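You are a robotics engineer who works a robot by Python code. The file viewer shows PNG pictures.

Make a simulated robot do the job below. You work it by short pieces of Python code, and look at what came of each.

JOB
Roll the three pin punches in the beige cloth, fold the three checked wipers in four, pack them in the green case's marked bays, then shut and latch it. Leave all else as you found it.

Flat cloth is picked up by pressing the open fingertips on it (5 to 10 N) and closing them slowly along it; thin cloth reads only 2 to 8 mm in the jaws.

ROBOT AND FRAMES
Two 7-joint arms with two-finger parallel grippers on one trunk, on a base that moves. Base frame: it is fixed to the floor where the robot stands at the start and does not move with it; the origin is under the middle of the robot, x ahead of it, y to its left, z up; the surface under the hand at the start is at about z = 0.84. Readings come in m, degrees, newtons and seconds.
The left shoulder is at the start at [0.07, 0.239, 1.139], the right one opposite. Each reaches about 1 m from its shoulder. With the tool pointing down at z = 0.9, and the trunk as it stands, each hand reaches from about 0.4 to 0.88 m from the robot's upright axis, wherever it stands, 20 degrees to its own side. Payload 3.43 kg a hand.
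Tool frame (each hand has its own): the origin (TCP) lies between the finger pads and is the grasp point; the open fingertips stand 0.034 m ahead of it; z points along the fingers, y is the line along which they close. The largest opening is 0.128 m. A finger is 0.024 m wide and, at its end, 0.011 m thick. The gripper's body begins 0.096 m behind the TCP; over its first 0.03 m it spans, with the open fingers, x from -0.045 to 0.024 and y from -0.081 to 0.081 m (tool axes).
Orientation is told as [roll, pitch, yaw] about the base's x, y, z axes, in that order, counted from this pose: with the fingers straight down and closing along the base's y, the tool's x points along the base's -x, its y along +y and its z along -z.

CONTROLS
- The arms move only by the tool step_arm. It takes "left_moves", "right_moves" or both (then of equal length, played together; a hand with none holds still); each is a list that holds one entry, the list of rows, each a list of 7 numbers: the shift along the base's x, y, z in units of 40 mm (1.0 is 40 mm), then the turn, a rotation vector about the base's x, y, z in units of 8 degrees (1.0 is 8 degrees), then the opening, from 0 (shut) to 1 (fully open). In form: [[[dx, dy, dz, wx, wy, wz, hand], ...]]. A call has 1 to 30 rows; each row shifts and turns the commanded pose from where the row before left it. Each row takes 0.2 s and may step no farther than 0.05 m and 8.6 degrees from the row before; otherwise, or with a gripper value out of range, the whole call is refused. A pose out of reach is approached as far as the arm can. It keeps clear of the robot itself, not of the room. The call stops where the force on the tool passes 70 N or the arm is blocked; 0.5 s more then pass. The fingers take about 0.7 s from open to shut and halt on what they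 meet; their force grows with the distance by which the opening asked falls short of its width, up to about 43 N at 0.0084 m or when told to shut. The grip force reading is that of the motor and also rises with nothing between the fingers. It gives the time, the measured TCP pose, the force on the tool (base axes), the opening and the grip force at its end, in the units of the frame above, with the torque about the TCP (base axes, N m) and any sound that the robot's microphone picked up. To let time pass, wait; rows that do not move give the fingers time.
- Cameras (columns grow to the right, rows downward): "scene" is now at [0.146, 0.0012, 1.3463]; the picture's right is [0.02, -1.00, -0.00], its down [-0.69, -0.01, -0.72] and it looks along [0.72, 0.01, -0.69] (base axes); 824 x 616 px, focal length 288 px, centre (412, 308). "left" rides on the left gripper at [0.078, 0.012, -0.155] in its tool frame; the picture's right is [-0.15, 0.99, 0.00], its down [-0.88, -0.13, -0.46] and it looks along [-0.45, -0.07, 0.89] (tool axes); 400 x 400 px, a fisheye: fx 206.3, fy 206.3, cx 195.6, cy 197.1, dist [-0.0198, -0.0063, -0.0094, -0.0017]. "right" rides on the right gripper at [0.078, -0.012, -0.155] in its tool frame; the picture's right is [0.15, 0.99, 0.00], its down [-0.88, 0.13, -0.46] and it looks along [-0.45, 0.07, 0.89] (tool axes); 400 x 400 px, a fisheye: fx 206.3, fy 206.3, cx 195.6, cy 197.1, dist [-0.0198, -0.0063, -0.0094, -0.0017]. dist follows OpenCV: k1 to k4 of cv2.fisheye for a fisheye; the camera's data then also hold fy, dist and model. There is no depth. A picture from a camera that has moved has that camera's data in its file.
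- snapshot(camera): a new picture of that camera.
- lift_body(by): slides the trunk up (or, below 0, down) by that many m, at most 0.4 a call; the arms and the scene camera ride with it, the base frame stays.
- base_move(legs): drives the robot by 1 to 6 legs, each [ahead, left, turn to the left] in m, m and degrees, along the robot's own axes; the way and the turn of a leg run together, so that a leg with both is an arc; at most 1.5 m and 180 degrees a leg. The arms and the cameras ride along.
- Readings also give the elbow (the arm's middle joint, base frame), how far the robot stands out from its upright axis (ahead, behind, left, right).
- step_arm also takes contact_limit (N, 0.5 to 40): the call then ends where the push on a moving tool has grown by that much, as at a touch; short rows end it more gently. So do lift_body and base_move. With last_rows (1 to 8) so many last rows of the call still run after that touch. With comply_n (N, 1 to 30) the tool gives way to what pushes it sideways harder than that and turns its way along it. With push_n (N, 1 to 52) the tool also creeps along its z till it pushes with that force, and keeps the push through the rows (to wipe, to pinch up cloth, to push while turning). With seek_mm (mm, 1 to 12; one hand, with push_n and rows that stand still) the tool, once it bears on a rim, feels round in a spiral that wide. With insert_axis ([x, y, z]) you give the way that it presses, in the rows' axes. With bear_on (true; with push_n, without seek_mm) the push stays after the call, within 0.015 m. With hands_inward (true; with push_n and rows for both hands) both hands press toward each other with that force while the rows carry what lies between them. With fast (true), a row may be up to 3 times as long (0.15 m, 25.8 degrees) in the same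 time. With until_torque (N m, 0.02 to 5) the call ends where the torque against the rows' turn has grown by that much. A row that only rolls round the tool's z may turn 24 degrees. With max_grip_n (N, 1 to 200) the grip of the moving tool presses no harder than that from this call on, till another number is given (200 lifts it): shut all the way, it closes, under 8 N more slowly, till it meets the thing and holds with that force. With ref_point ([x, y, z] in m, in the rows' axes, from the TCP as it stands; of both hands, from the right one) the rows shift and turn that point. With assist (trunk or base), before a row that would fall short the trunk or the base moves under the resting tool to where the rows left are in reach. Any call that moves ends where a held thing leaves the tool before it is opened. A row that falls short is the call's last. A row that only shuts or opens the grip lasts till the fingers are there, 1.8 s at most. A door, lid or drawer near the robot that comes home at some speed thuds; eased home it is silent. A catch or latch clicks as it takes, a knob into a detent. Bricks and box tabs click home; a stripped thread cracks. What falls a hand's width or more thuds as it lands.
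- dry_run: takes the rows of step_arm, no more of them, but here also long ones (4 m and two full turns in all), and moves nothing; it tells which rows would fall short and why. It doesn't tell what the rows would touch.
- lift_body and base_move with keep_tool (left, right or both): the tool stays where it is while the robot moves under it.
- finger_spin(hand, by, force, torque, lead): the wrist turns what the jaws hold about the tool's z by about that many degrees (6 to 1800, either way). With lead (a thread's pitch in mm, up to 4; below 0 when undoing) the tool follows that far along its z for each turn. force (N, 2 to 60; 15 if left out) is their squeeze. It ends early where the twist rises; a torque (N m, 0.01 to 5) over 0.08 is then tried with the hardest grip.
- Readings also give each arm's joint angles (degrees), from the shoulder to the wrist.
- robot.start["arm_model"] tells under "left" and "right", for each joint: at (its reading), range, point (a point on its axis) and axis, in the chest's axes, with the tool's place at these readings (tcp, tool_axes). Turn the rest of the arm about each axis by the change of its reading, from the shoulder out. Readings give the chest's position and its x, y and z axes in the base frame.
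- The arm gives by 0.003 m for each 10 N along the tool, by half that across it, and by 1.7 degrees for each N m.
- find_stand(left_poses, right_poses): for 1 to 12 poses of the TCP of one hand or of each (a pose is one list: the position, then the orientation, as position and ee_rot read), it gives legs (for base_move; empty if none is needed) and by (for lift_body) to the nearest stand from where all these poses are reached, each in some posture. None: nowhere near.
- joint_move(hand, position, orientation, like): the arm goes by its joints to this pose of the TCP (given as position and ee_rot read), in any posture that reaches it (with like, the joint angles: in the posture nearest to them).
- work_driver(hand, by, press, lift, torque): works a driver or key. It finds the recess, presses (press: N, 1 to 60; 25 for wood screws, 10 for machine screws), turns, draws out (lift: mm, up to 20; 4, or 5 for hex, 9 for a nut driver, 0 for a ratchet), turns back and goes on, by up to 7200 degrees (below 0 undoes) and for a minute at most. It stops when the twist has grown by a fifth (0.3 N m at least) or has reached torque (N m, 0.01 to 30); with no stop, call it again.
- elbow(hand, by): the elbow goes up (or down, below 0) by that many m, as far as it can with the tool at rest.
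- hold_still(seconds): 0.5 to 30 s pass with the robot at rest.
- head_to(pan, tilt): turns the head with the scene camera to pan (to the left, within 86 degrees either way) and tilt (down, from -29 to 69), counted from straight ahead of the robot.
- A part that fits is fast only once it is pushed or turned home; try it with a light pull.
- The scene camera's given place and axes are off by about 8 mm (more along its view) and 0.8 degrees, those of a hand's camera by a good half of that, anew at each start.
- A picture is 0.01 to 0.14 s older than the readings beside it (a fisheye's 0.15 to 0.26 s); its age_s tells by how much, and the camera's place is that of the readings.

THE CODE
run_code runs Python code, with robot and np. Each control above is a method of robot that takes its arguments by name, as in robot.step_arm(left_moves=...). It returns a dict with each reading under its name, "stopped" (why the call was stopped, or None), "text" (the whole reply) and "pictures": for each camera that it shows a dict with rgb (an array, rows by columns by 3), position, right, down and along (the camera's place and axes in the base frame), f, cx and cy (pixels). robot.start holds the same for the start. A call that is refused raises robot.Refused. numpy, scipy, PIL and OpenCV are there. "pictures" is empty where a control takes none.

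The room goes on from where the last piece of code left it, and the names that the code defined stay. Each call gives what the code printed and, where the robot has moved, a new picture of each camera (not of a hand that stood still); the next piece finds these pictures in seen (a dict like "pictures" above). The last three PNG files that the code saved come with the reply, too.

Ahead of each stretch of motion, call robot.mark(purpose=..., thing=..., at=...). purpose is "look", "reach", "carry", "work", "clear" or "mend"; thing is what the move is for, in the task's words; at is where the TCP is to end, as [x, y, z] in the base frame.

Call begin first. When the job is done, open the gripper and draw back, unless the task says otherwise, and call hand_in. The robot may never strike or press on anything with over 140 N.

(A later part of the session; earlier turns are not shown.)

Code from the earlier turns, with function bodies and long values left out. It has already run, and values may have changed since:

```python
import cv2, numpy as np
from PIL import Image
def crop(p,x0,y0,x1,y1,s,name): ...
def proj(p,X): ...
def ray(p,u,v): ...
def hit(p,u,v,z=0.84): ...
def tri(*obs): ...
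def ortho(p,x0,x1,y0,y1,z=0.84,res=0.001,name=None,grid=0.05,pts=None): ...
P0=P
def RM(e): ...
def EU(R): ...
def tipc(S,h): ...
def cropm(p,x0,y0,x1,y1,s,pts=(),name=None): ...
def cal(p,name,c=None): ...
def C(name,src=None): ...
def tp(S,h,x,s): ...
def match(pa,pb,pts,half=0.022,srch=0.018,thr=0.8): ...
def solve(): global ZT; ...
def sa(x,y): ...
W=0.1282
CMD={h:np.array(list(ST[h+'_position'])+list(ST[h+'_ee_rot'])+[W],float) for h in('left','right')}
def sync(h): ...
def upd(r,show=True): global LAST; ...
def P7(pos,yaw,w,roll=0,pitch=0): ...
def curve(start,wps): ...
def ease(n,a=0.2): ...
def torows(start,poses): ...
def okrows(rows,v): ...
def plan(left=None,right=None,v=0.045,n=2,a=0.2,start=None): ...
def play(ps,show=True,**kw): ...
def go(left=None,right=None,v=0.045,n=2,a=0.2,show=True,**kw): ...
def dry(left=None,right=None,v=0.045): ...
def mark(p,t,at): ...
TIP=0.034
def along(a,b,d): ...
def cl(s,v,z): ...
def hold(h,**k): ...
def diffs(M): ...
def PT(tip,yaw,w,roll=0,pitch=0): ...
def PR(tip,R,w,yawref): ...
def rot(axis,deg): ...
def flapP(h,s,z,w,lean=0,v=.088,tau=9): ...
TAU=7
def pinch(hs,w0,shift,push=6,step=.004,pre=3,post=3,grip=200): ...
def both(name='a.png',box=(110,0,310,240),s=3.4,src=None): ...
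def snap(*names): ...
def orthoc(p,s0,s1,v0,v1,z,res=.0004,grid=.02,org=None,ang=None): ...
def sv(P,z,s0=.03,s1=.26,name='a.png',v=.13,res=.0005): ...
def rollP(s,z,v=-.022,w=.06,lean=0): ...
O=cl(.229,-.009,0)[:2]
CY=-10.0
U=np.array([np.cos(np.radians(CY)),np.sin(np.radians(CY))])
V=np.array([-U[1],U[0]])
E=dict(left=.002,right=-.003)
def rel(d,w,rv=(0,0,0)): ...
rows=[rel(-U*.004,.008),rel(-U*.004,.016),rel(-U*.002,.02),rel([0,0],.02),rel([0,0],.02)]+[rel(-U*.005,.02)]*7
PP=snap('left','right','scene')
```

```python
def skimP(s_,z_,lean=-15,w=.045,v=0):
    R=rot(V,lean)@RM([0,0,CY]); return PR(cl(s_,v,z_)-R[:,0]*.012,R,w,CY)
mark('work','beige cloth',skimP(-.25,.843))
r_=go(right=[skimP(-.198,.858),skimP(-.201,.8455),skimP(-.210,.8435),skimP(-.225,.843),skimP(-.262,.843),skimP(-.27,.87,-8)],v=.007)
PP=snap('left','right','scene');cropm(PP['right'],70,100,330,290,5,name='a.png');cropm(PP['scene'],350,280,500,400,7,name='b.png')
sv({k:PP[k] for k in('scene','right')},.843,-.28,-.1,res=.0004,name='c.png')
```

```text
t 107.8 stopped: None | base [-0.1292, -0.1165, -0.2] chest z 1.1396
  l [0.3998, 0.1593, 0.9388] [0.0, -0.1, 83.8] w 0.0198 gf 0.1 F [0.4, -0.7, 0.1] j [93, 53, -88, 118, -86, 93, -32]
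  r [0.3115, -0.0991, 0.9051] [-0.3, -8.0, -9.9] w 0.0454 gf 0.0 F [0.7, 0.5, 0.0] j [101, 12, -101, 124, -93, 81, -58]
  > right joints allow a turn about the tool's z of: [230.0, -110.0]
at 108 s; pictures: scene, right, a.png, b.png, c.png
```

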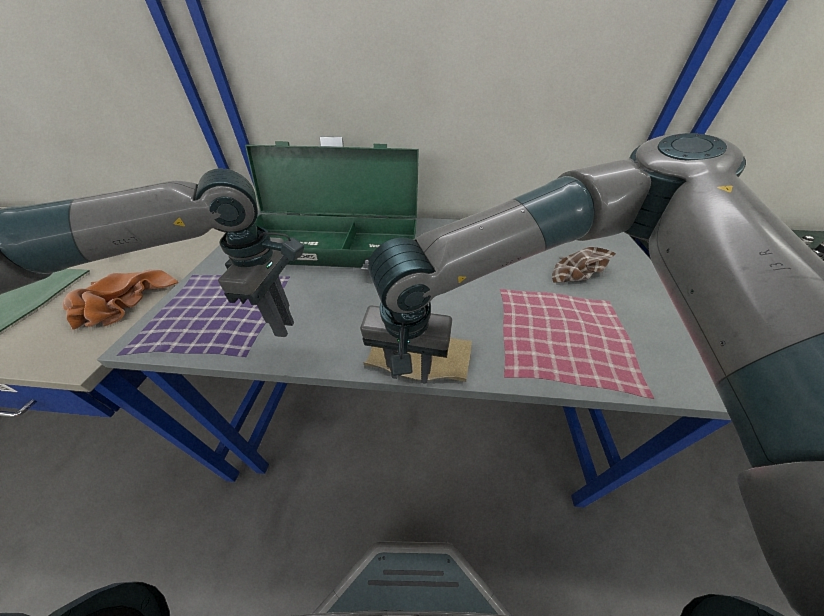

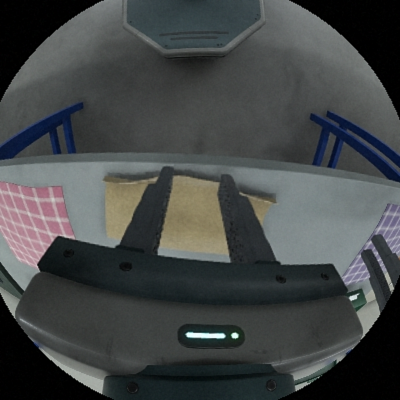

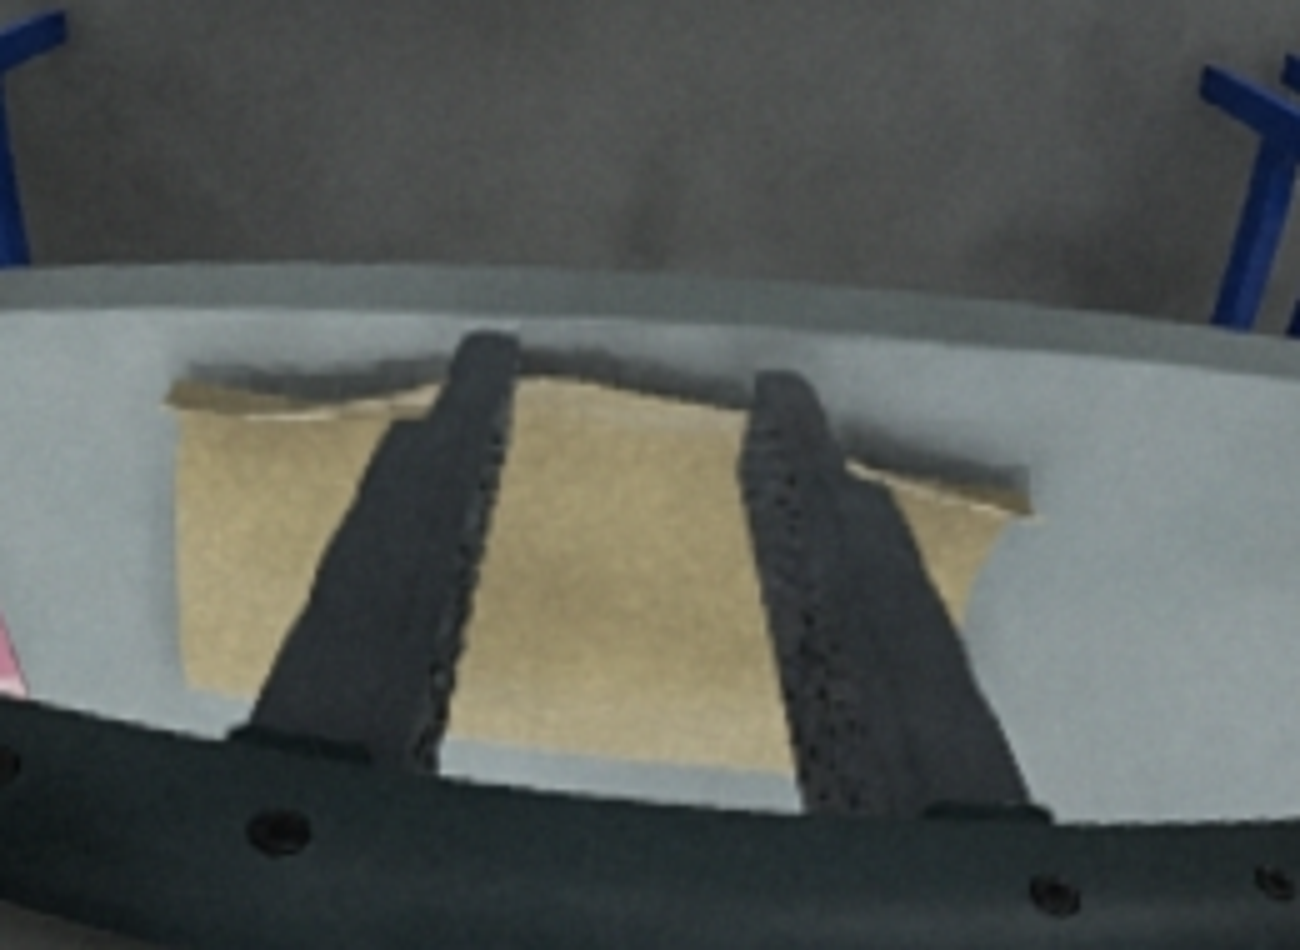

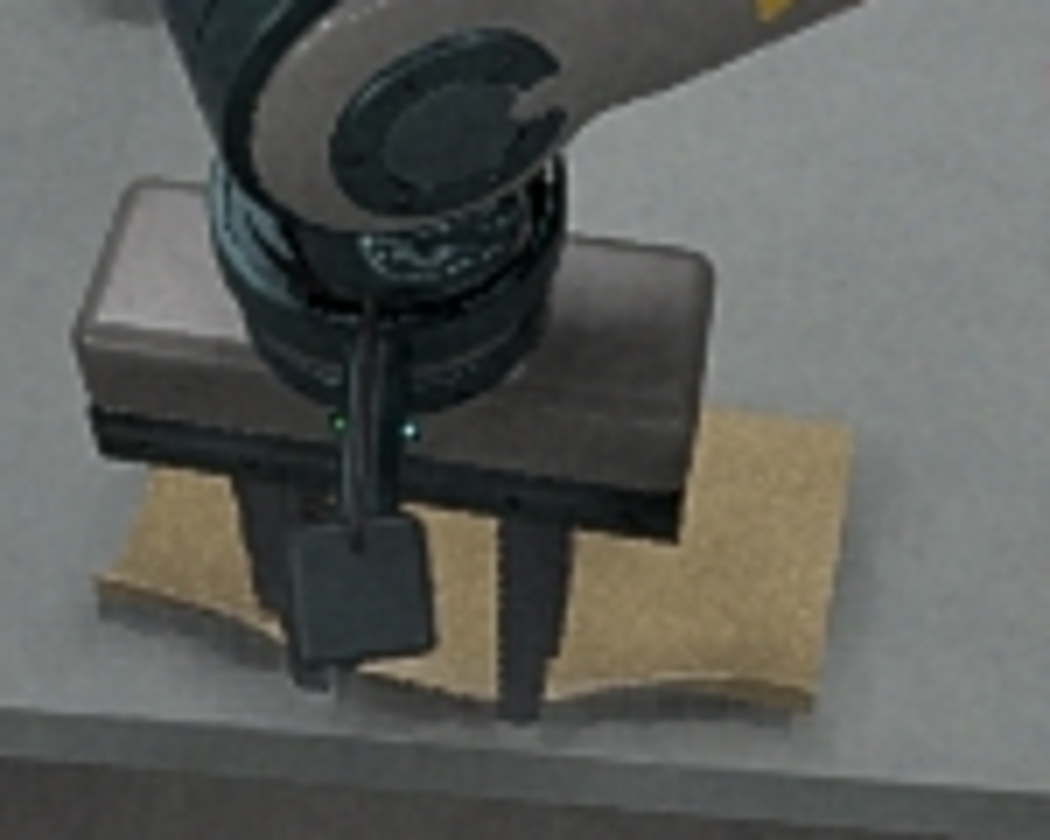

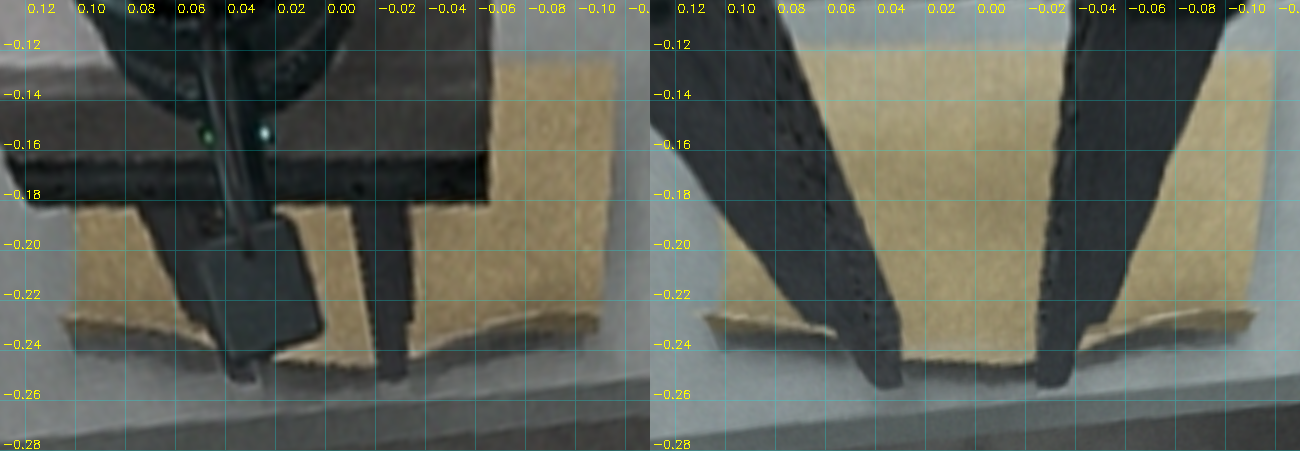

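```python
mark('work','beige cloth',rollP(-.10,.857))
go(right=[rollP(-.22,.878,v=-.01,w=.058),rollP(-.17,.868,v=-.014,w=.062),rollP(-.166,.858,v=-.014,w=.062)],v=.018)
def stroke(d,push=3,step=.006,pre=4):
    w=CMD['right'][6];n=int(round(abs(d)/step))
    rows=[rel([0,0],w)]*pre+[rel(U*d/n,w)]*n
    r=upd(robot.step_arm(right_moves=[rows],push_n=push));sync('right');return r
r_=stroke(.066)
def rv_(s0=-.26,s1=-.02):
    global PP
    PP=snap('left','right','scene');cropm(PP['right'],70,80,330,270,4,name='a.png');cropm(PP['scene'],350,270,500,390,6,name='b.png')
    sv({k:PP[k] for k in('left','right')},.85,s0,s1,res=.0004,name='c.png')
rv_()
```

```text
t 109.9 stopped: None | base [-0.1292, -0.1165, -0.2] chest z 1.1408
  l [0.3998, 0.1593, 0.9388] [0.0, -0.1, 83.8] w 0.0198 gf 0.0 F [0.0, -0.6, 0.3] j [93, 53, -88, 118, -86, 93, -32]
  r [0.404, -0.1292, 0.8909] [-0.3, 0.0, -9.9] w 0.0605 gf 0.0 F [-0.4, 0.1, 0.1] j [97, 18, -101, 107, -86, 80, -82]
  > right joints allow a turn about the tool's z of: [280.0, -80.0]
t 113.4 stopped: None | base [-0.1292, -0.1165, -0.2] chest z 1.1408
  l [0.3998, 0.1593, 0.9388] [0.0, -0.1, 83.8] w 0.0198 gf 0.1 F [0.2, -0.7, -0.2] j [93, 53, -88, 118, -86, 93, -32]
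  r [0.4694, -0.1406, 0.8901] [-0.1, 0.2, -9.8] w 0.0605 gf 0.0 F [-0.5, 0.3, 1.9] j [96, 18, -100, 95, -85, 81, -94]
  > right joints allow a turn about the tool's z of: [270.0, -70.0]
at 113 s; pictures: scene, right, a.png, b.png, c.png
```

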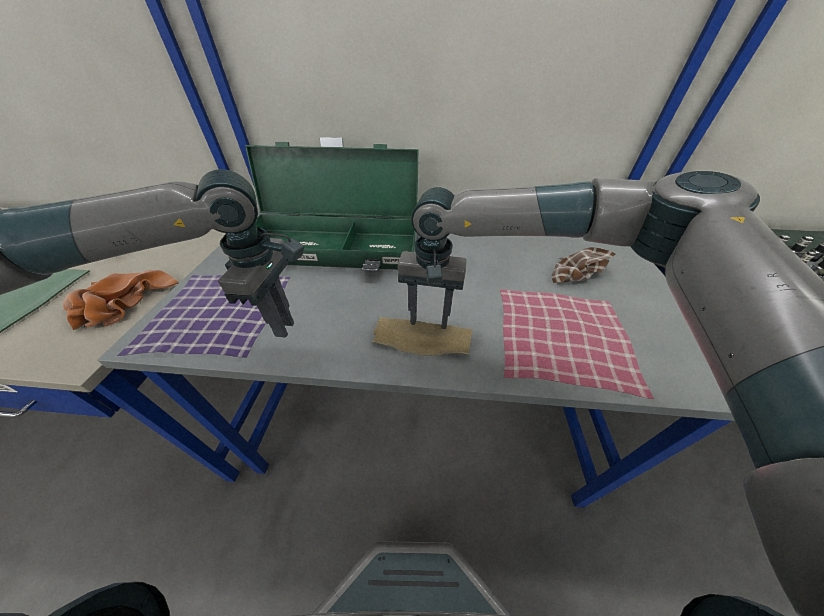

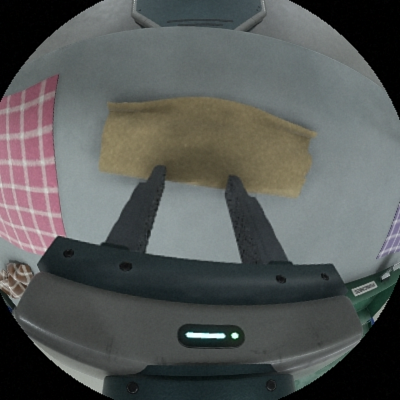

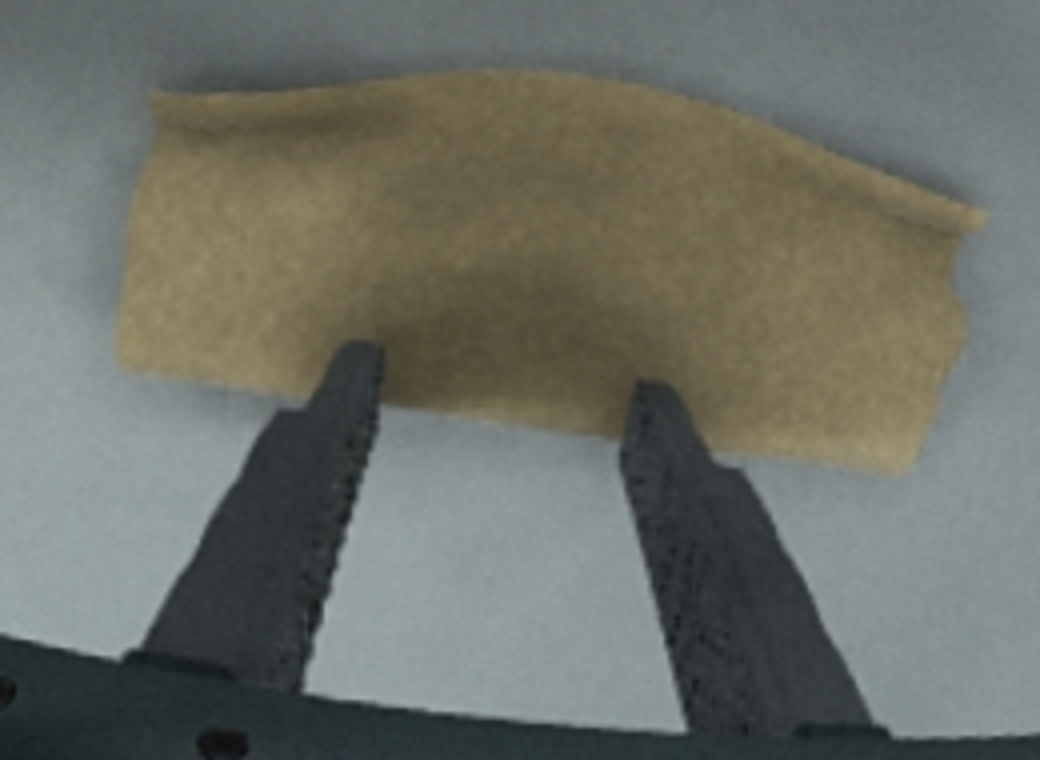

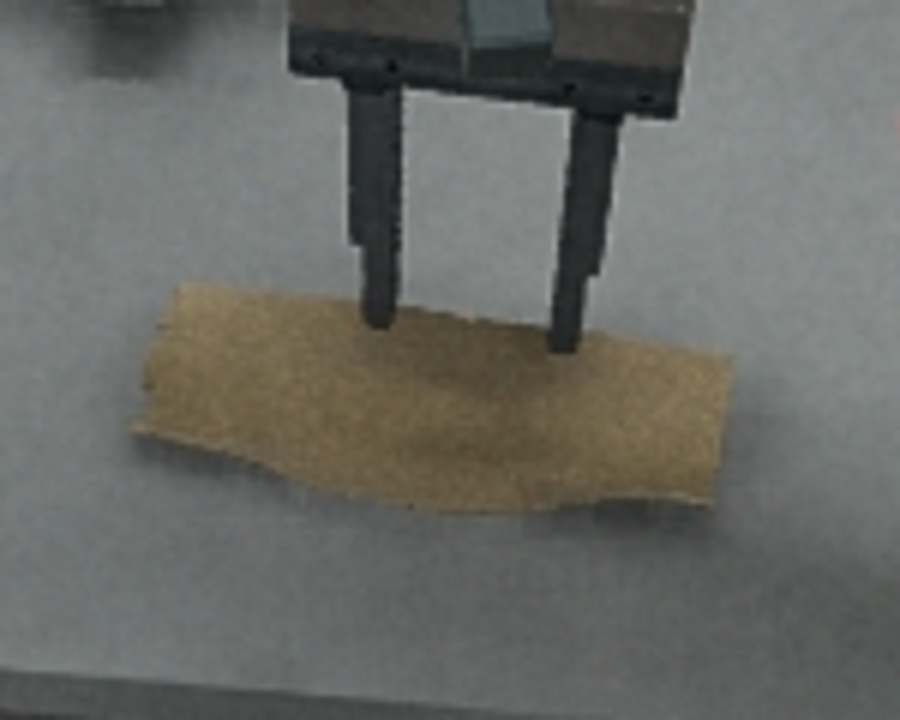

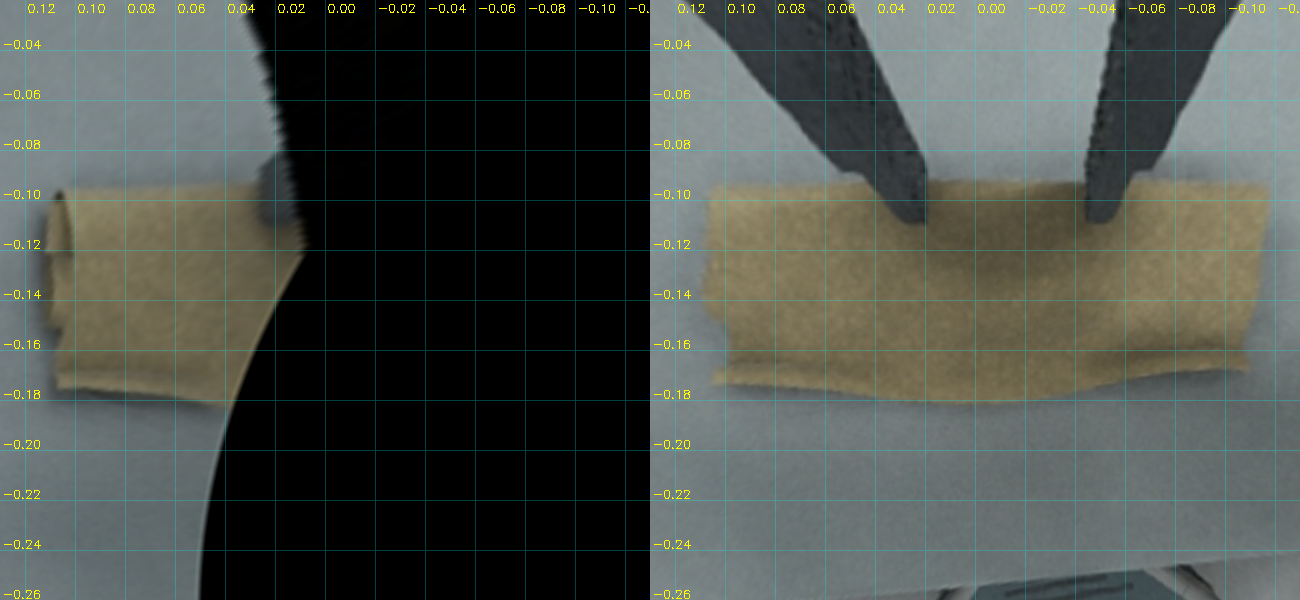

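```python
ims=[np.asarray(snap('left')['left']['rgb']).astype(float) for i in range(3)]
p=dict(PP['left']);p['rgb']=np.mean(ims,0)
cropm(p,70,10,190,80,10,name='a.png');
```

```text
at 113 s; pictures: a.png
```

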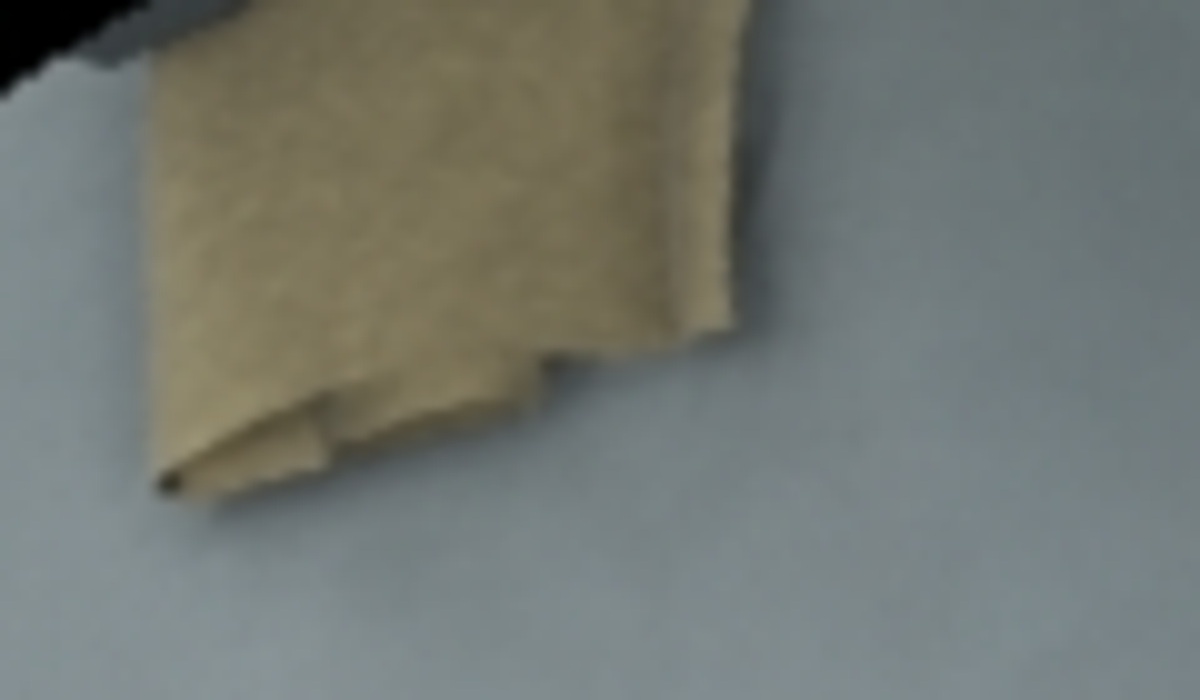

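```python
def restroke(s_to,d):
    s_now=(CMD['right'][:2]-O)@U
    mark('work','beige cloth',rollP(s_to+d,.857))
    go(right=[rollP(s_now-.002,.868,v=-.014,w=.062),rollP((s_now+s_to)/2,.872,v=-.014,w=.062),rollP(s_to,.866,v=-.014,w=.062),rollP(s_to,.8585,v=-.014,w=.062)],v=.012,show=False)
    return stroke(d,pre=3)
restroke(-.135,.068)
rv_(-.2,.0)
```

```text
t 118.5 stopped: None | base [-0.1292, -0.1165, -0.2] chest z 1.1408
  l [0.3998, 0.1593, 0.9388] [0.0, -0.1, 83.8] w 0.0198 gf 0.0 F [0.0, -0.3, -0.1] j [93, 53, -88, 118, -86, 93, -32]
  r [0.5013, -0.1467, 0.8904] [-0.1, 0.2, -10.4] w 0.0605 gf 0.0 F [-0.4, 0.3, 4.0] j [95, 18, -99, 89, -85, 82, -99]
  > right joints allow a turn about the tool's z of: [270.0, -70.0]
at 119 s; pictures: scene, right, a.png, b.png, c.png
```

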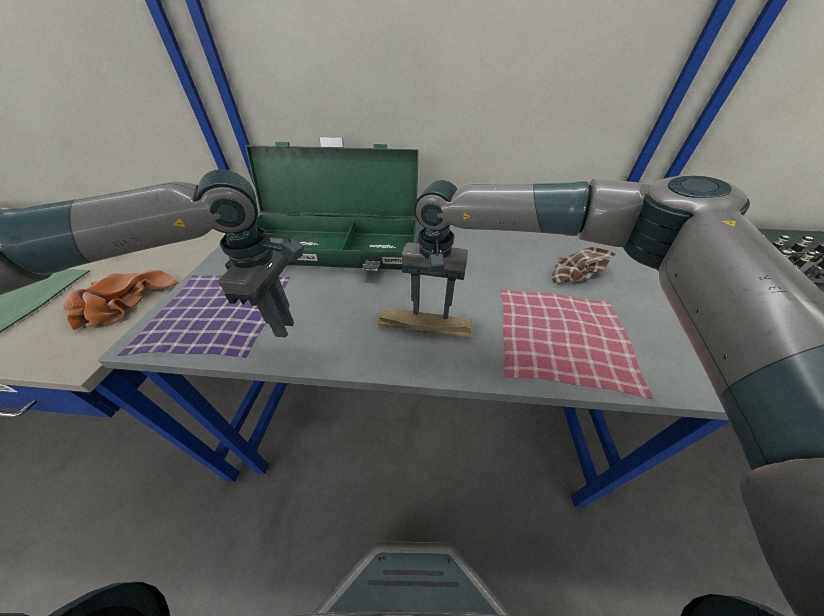

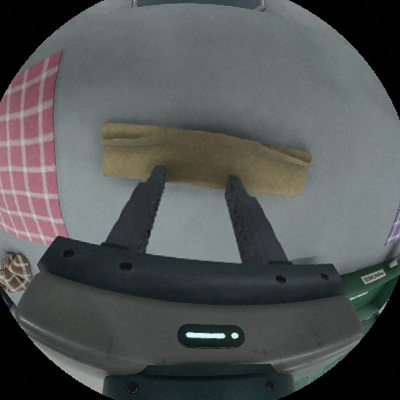

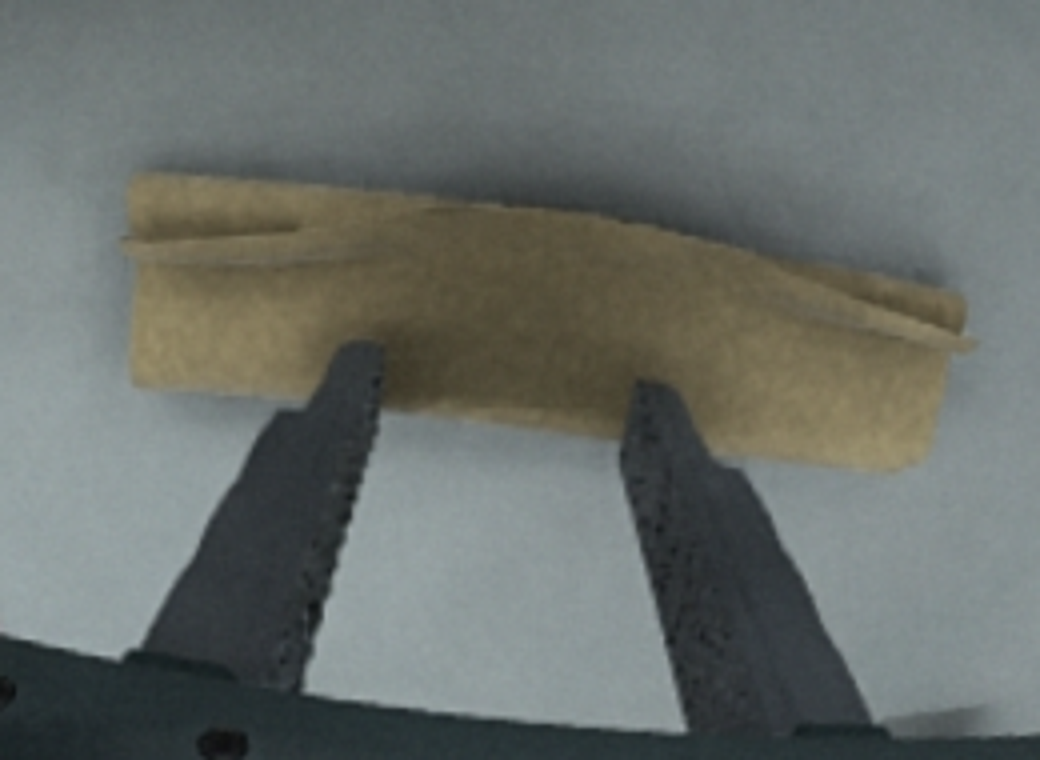

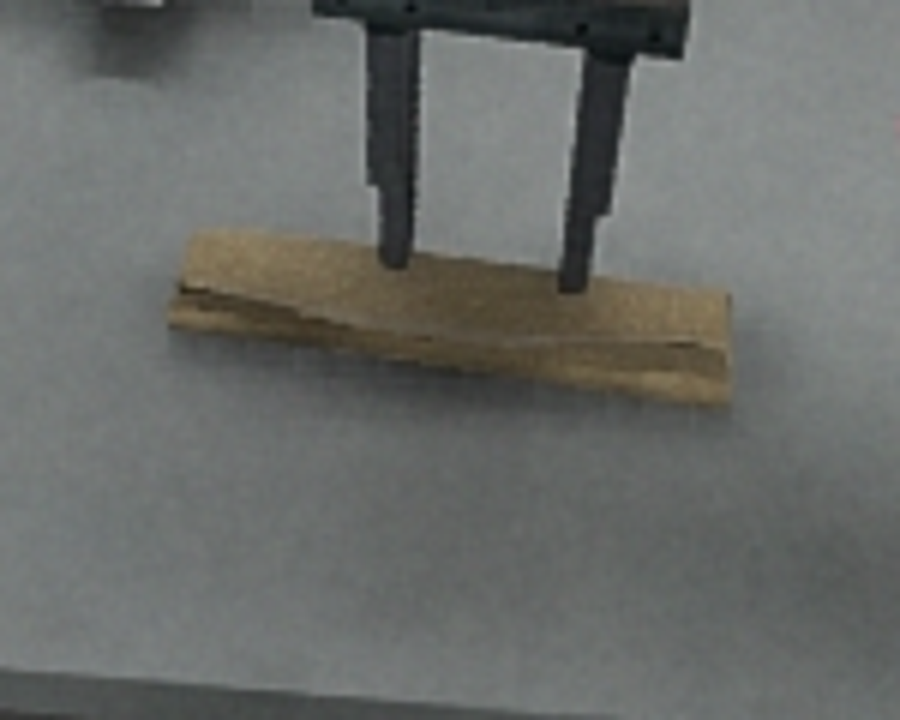

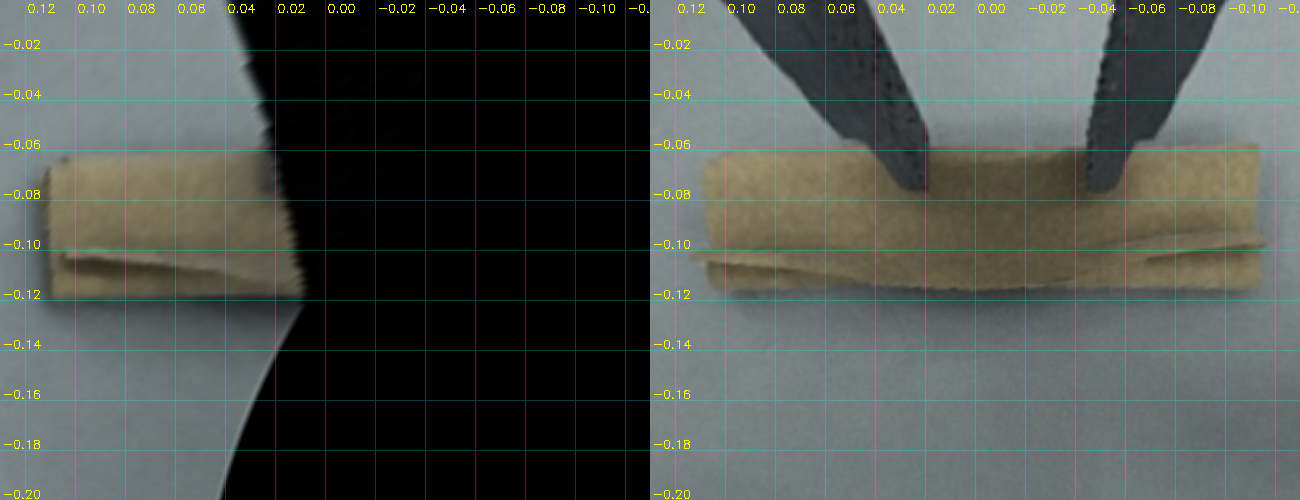

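```python
mark('work','beige cloth',rollP(-.035,.857))
go(right=[rollP(-.069,.8605,v=-.014,w=.062),rollP(-.085,.861,v=-.014,w=.062),rollP(-.106,.8605,v=-.014,w=.062),rollP(-.110,.8585,v=-.014,w=.062)],v=.008,show=False)
stroke(.072,pre=3)
rv_(-.15,.03)
```

```text
t 121.9 stopped: stopped in row 4 (right hand): the force on the tool passed its limit at 84 N (the readings are from after the stop); the commanded pose is now the measured one | base [-0.1291, -0.1165, -0.2] chest z 1.1408
  l [0.3999, 0.1594, 0.9388] [0.0, -0.1, 83.8] w 0.0198 gf 0.0 F [0.1, -0.4, -0.8] j [93, 53, -88, 118, -86, 93, -32]
  r [0.4611, -0.1368, 0.8949] [1.1, -0.7, -9.8] w 0.0605 gf 0.0 F [-0.9, -0.2, 0.2] j [95, 19, -99, 98, -87, 81, -92]
  > right joints allow a turn about the tool's z of: [260.0, -80.0]
  > stops so far: 1, the hardest at 84 N
  > stopped in row 4 (right hand): the force on the tool passed its limit at 84 N (the readings are from after the stop); the commanded pose is now the measured one
at 122 s; hardest force stop 84 N; pictures: scene, right, a.png, b.png, c.png
```

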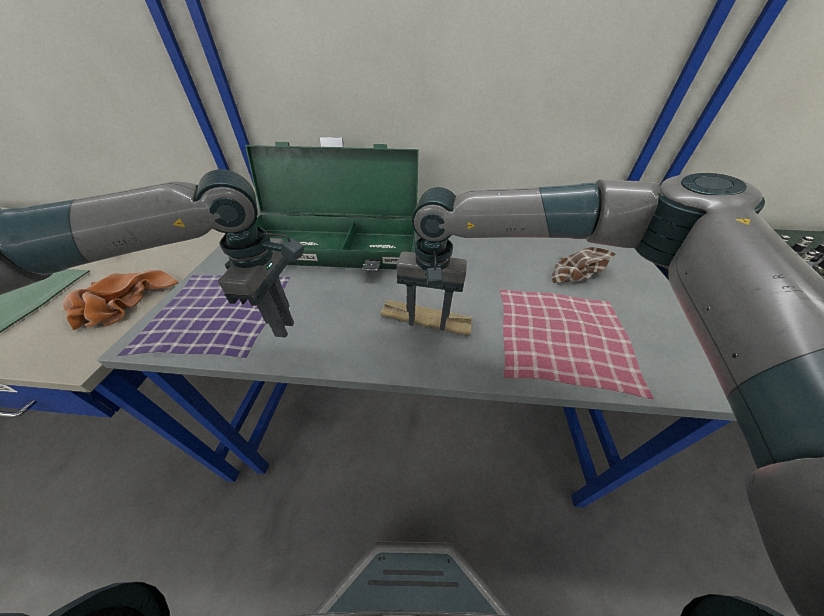

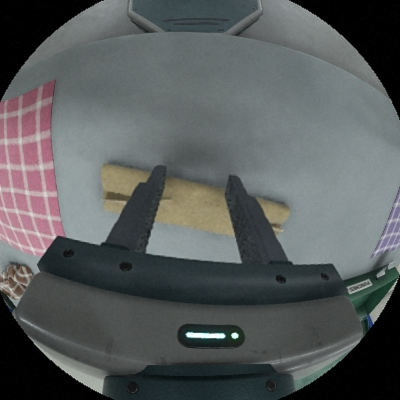

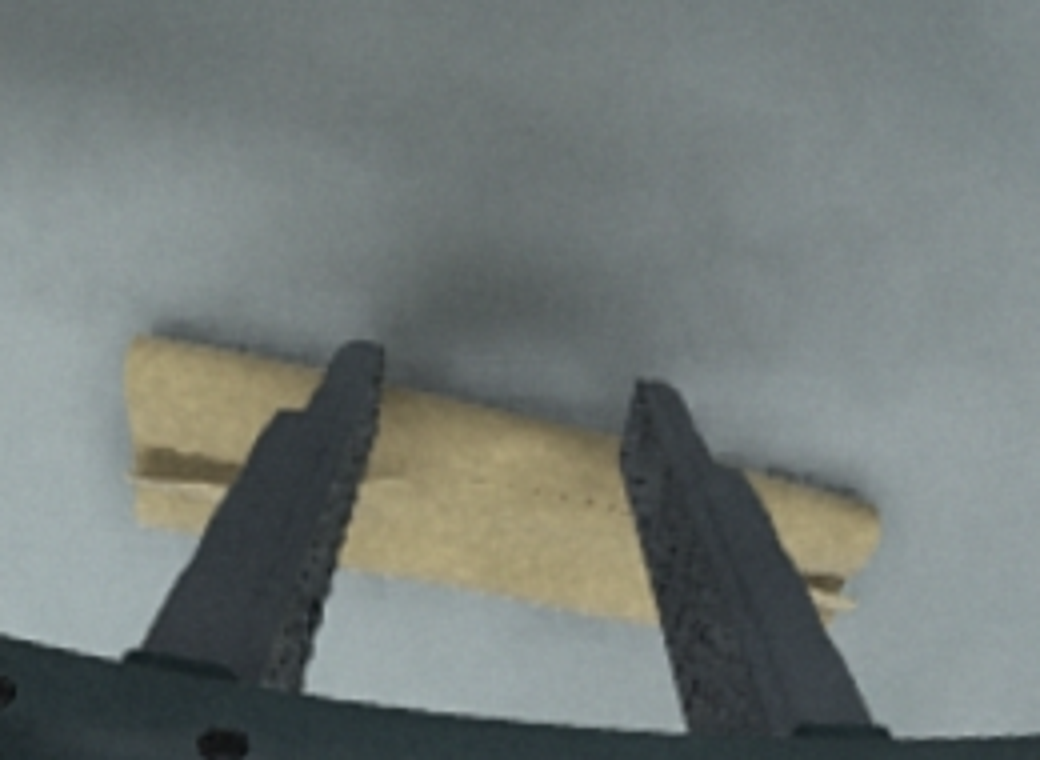

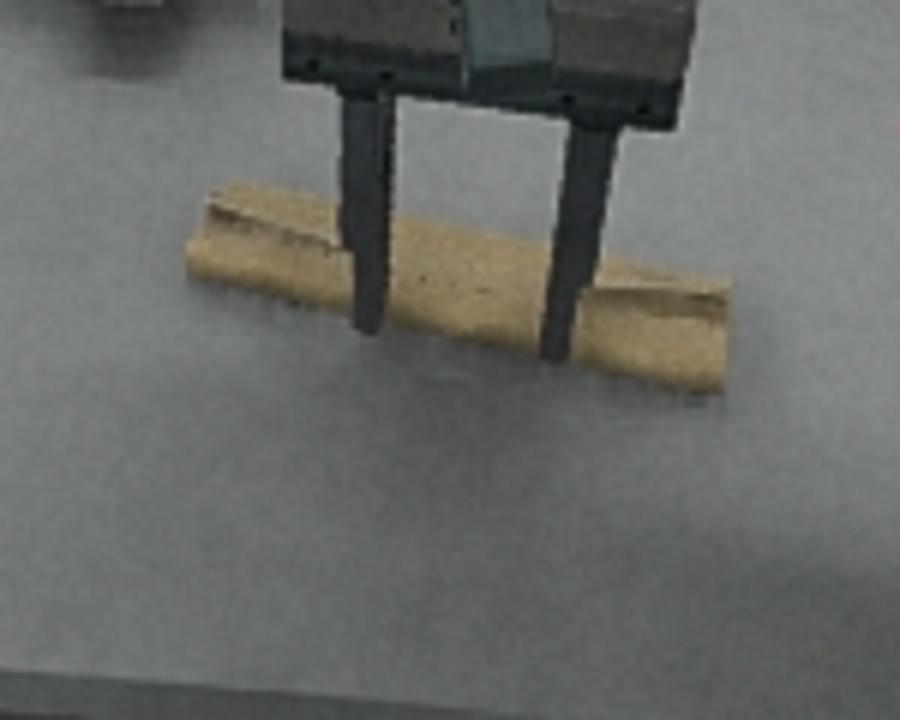

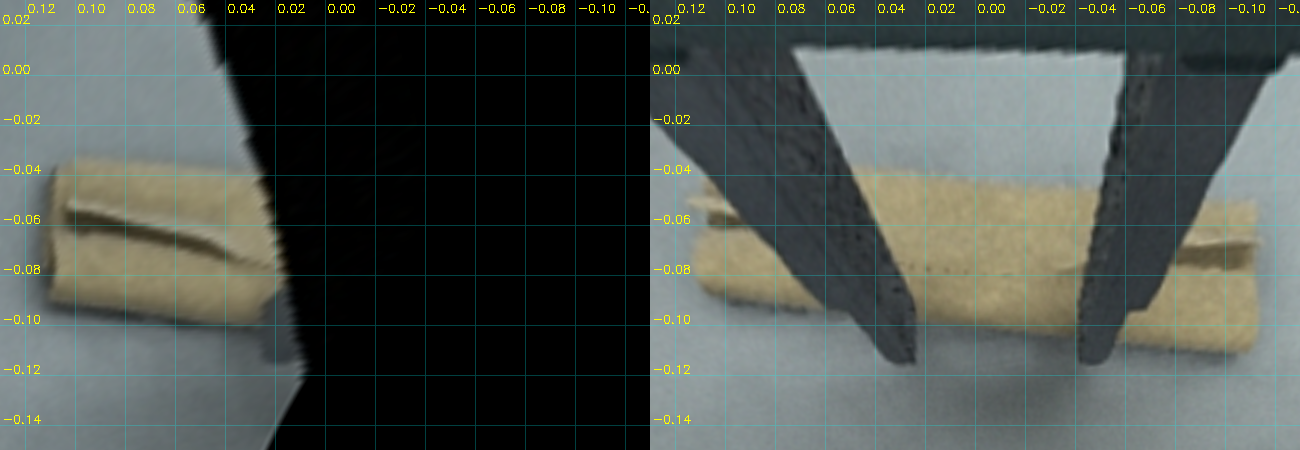

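```python
CR=-15.5;Ur=np.array([np.cos(np.radians(CR)),np.sin(np.radians(CR))]);Vr=np.array([-Ur[1],Ur[0]])
endR=cl(-.081,-.11,.85)
Rl_=rot(Ur,66)@RM([0,0,CR]);print(Rl_[:,2])
camL=np.array([.078,-.012,-.155-TIP])
campos=endR-np.array([*Vr,0])*.17
tip=campos-Rl_@camL;tip[2]=.84+.035
qlook=PR(tip,Rl_,.03,CR);print(qlook,(tip+Rl_@camL))
wp=[hold('right',dz=.03,dx=-.003,dy=-.01),PR([.51,-.22,.90],rot(Ur,30)@RM([0,0,CR]),.04,CR),qlook]
d=dry(right=wp)
if 'every row' in d['text']:
    mark('look','beige cloth',qlook)
    go(right=wp,v=.03)
    p=snap('right')['right'];p['rgb']=np.mean([np.asarray(snap('right')['right']['rgb']).astype(float) for i in range(3)],0)
    u,v=proj(cal(p,'right'),endR);cropm(p,int(u)-55,int(v)-55,int(u)+55,int(v)+55,9,name='a.png')
```

```text
[ 0.2441344   0.88032022 -0.40673664]
[ 5.40090222e-01 -2.82679404e-01  8.88829046e-01  6.60000000e+01
  0.00000000e+00 -1.55000000e+01  3.00000000e-02] [ 0.42578187 -0.40298777  0.94091068]
every row is in reach
t 125.7 stopped: None | base [-0.1292, -0.1165, -0.2] chest z 1.1409
  l [0.3999, 0.1582, 0.9391] [0.0, -0.1, 83.8] w 0.0198 gf 0.0 F [0.7, -0.4, -0.1] j [93, 53, -88, 118, -86, 93, -32]
  r [0.5402, -0.2821, 0.889] [65.9, -0.1, -15.3] w 0.0302 gf 0.1 F [-3.4, -0.8, -5.2] j [60, 52, -67, 93, -54, 42, -153]
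  > right joints allow a turn about the tool's z of: [360.0, -20.0]
  > stops so far: 1, the hardest at 84 N
at 126 s; pictures: scene, right, a.png
```

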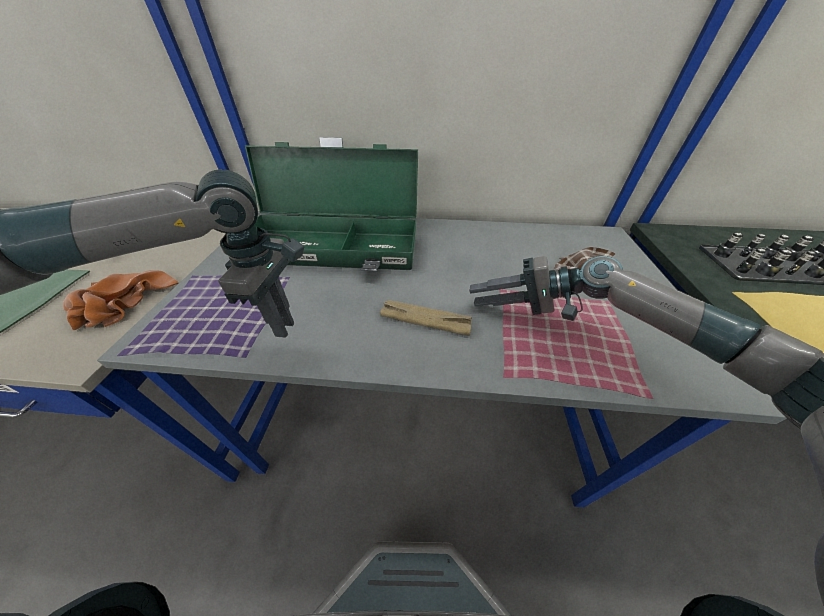

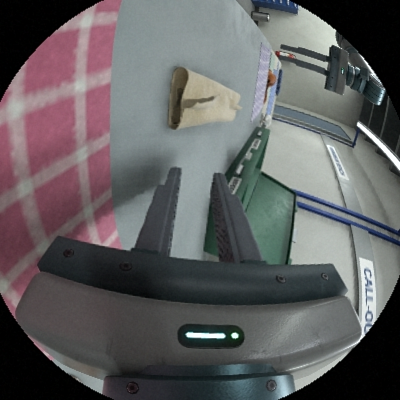

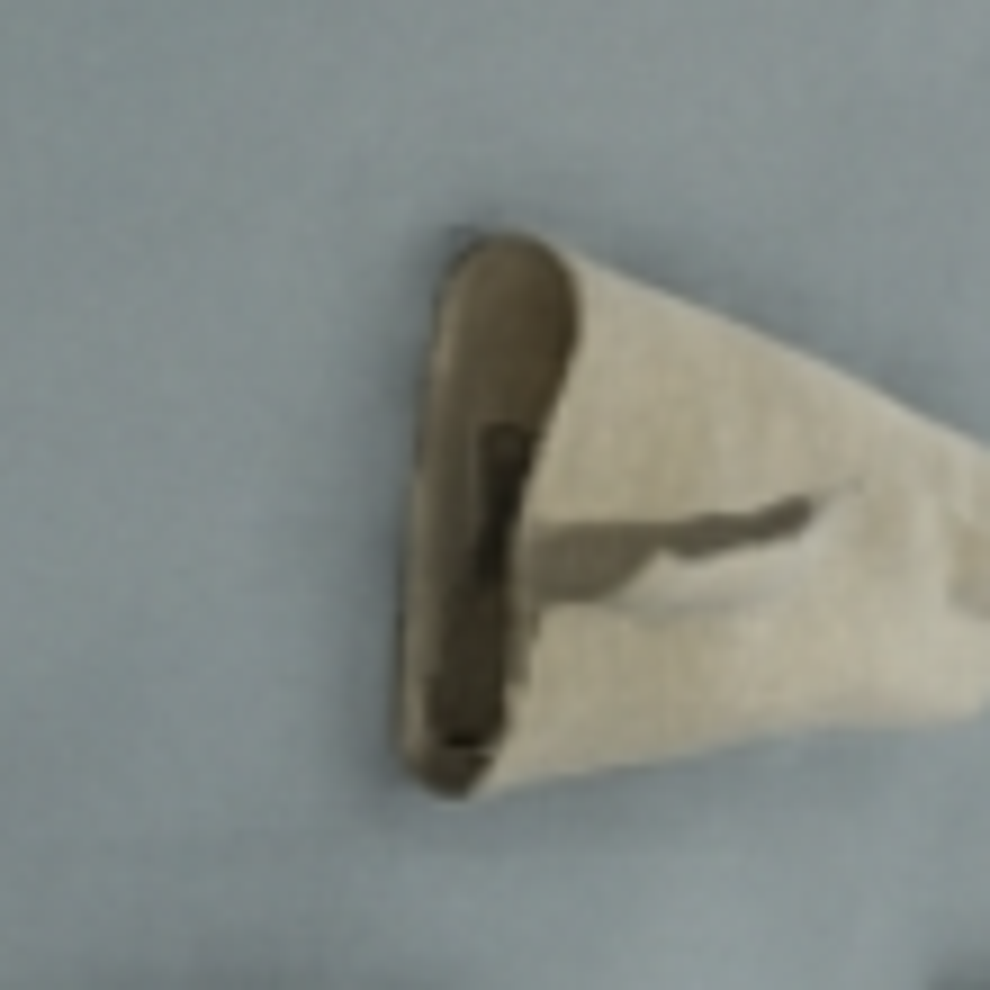

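```python
stack=[np.asarray(snap('right')['right']['rgb']).astype(float) for i in range(10)]
p['rgb']=np.mean(stack,0)
sub=p['rgb'][58:138,160:205].mean(2)
big=cv2.resize(sub,None,fx=15,fy=15,interpolation=cv2.INTER_LANCZOS4)
sh=big+1.2*(big-cv2.GaussianBlur(big,(0,0),18))
g=np.clip((sh-10)/170,0,1)**.6*255
Image.fromarray(np.rot90(g).astype(np.uint8)).save('a.png')
```

```text
at 126 s; pictures: a.png
```

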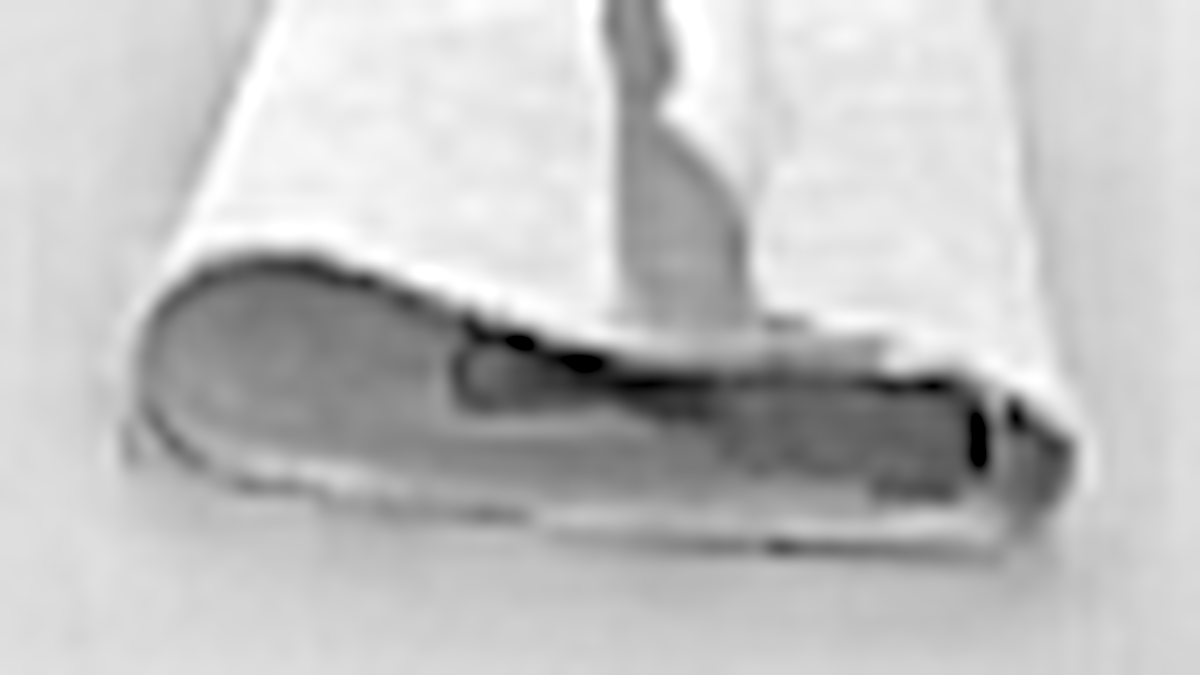

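```python
s4=C('scene')
print('table corners',hit(s4,789,417),hit(s4,623,228),hit(s4,98,361))
print('right table',hit(s4,778,387),hit(s4,634,223))
r=C('right',P0);s=C('scene',P0)
Image.fromarray(np.hstack([ortho(q,0.28,0.64,-0.64,-0.27,.841,res=.0005,grid=.02) for q in(s,r)])).save('a.png')
Image.fromarray(np.hstack([ortho(q,0.58,0.88,-0.80,-0.45,.85,res=.0005,grid=.02) for q in(s,r)])).save('b.png')
```

```text
table corners [ 0.26006344 -0.79815777  0.84      ] [ 0.96228675 -0.85232293  0.84      ] [0.36013416 0.56238465 0.84      ]
right table [ 0.3223879  -0.83352754  0.84      ] [ 1.00075055 -0.91201472  0.84      ]
at 126 s; pictures: a.png, b.png
```

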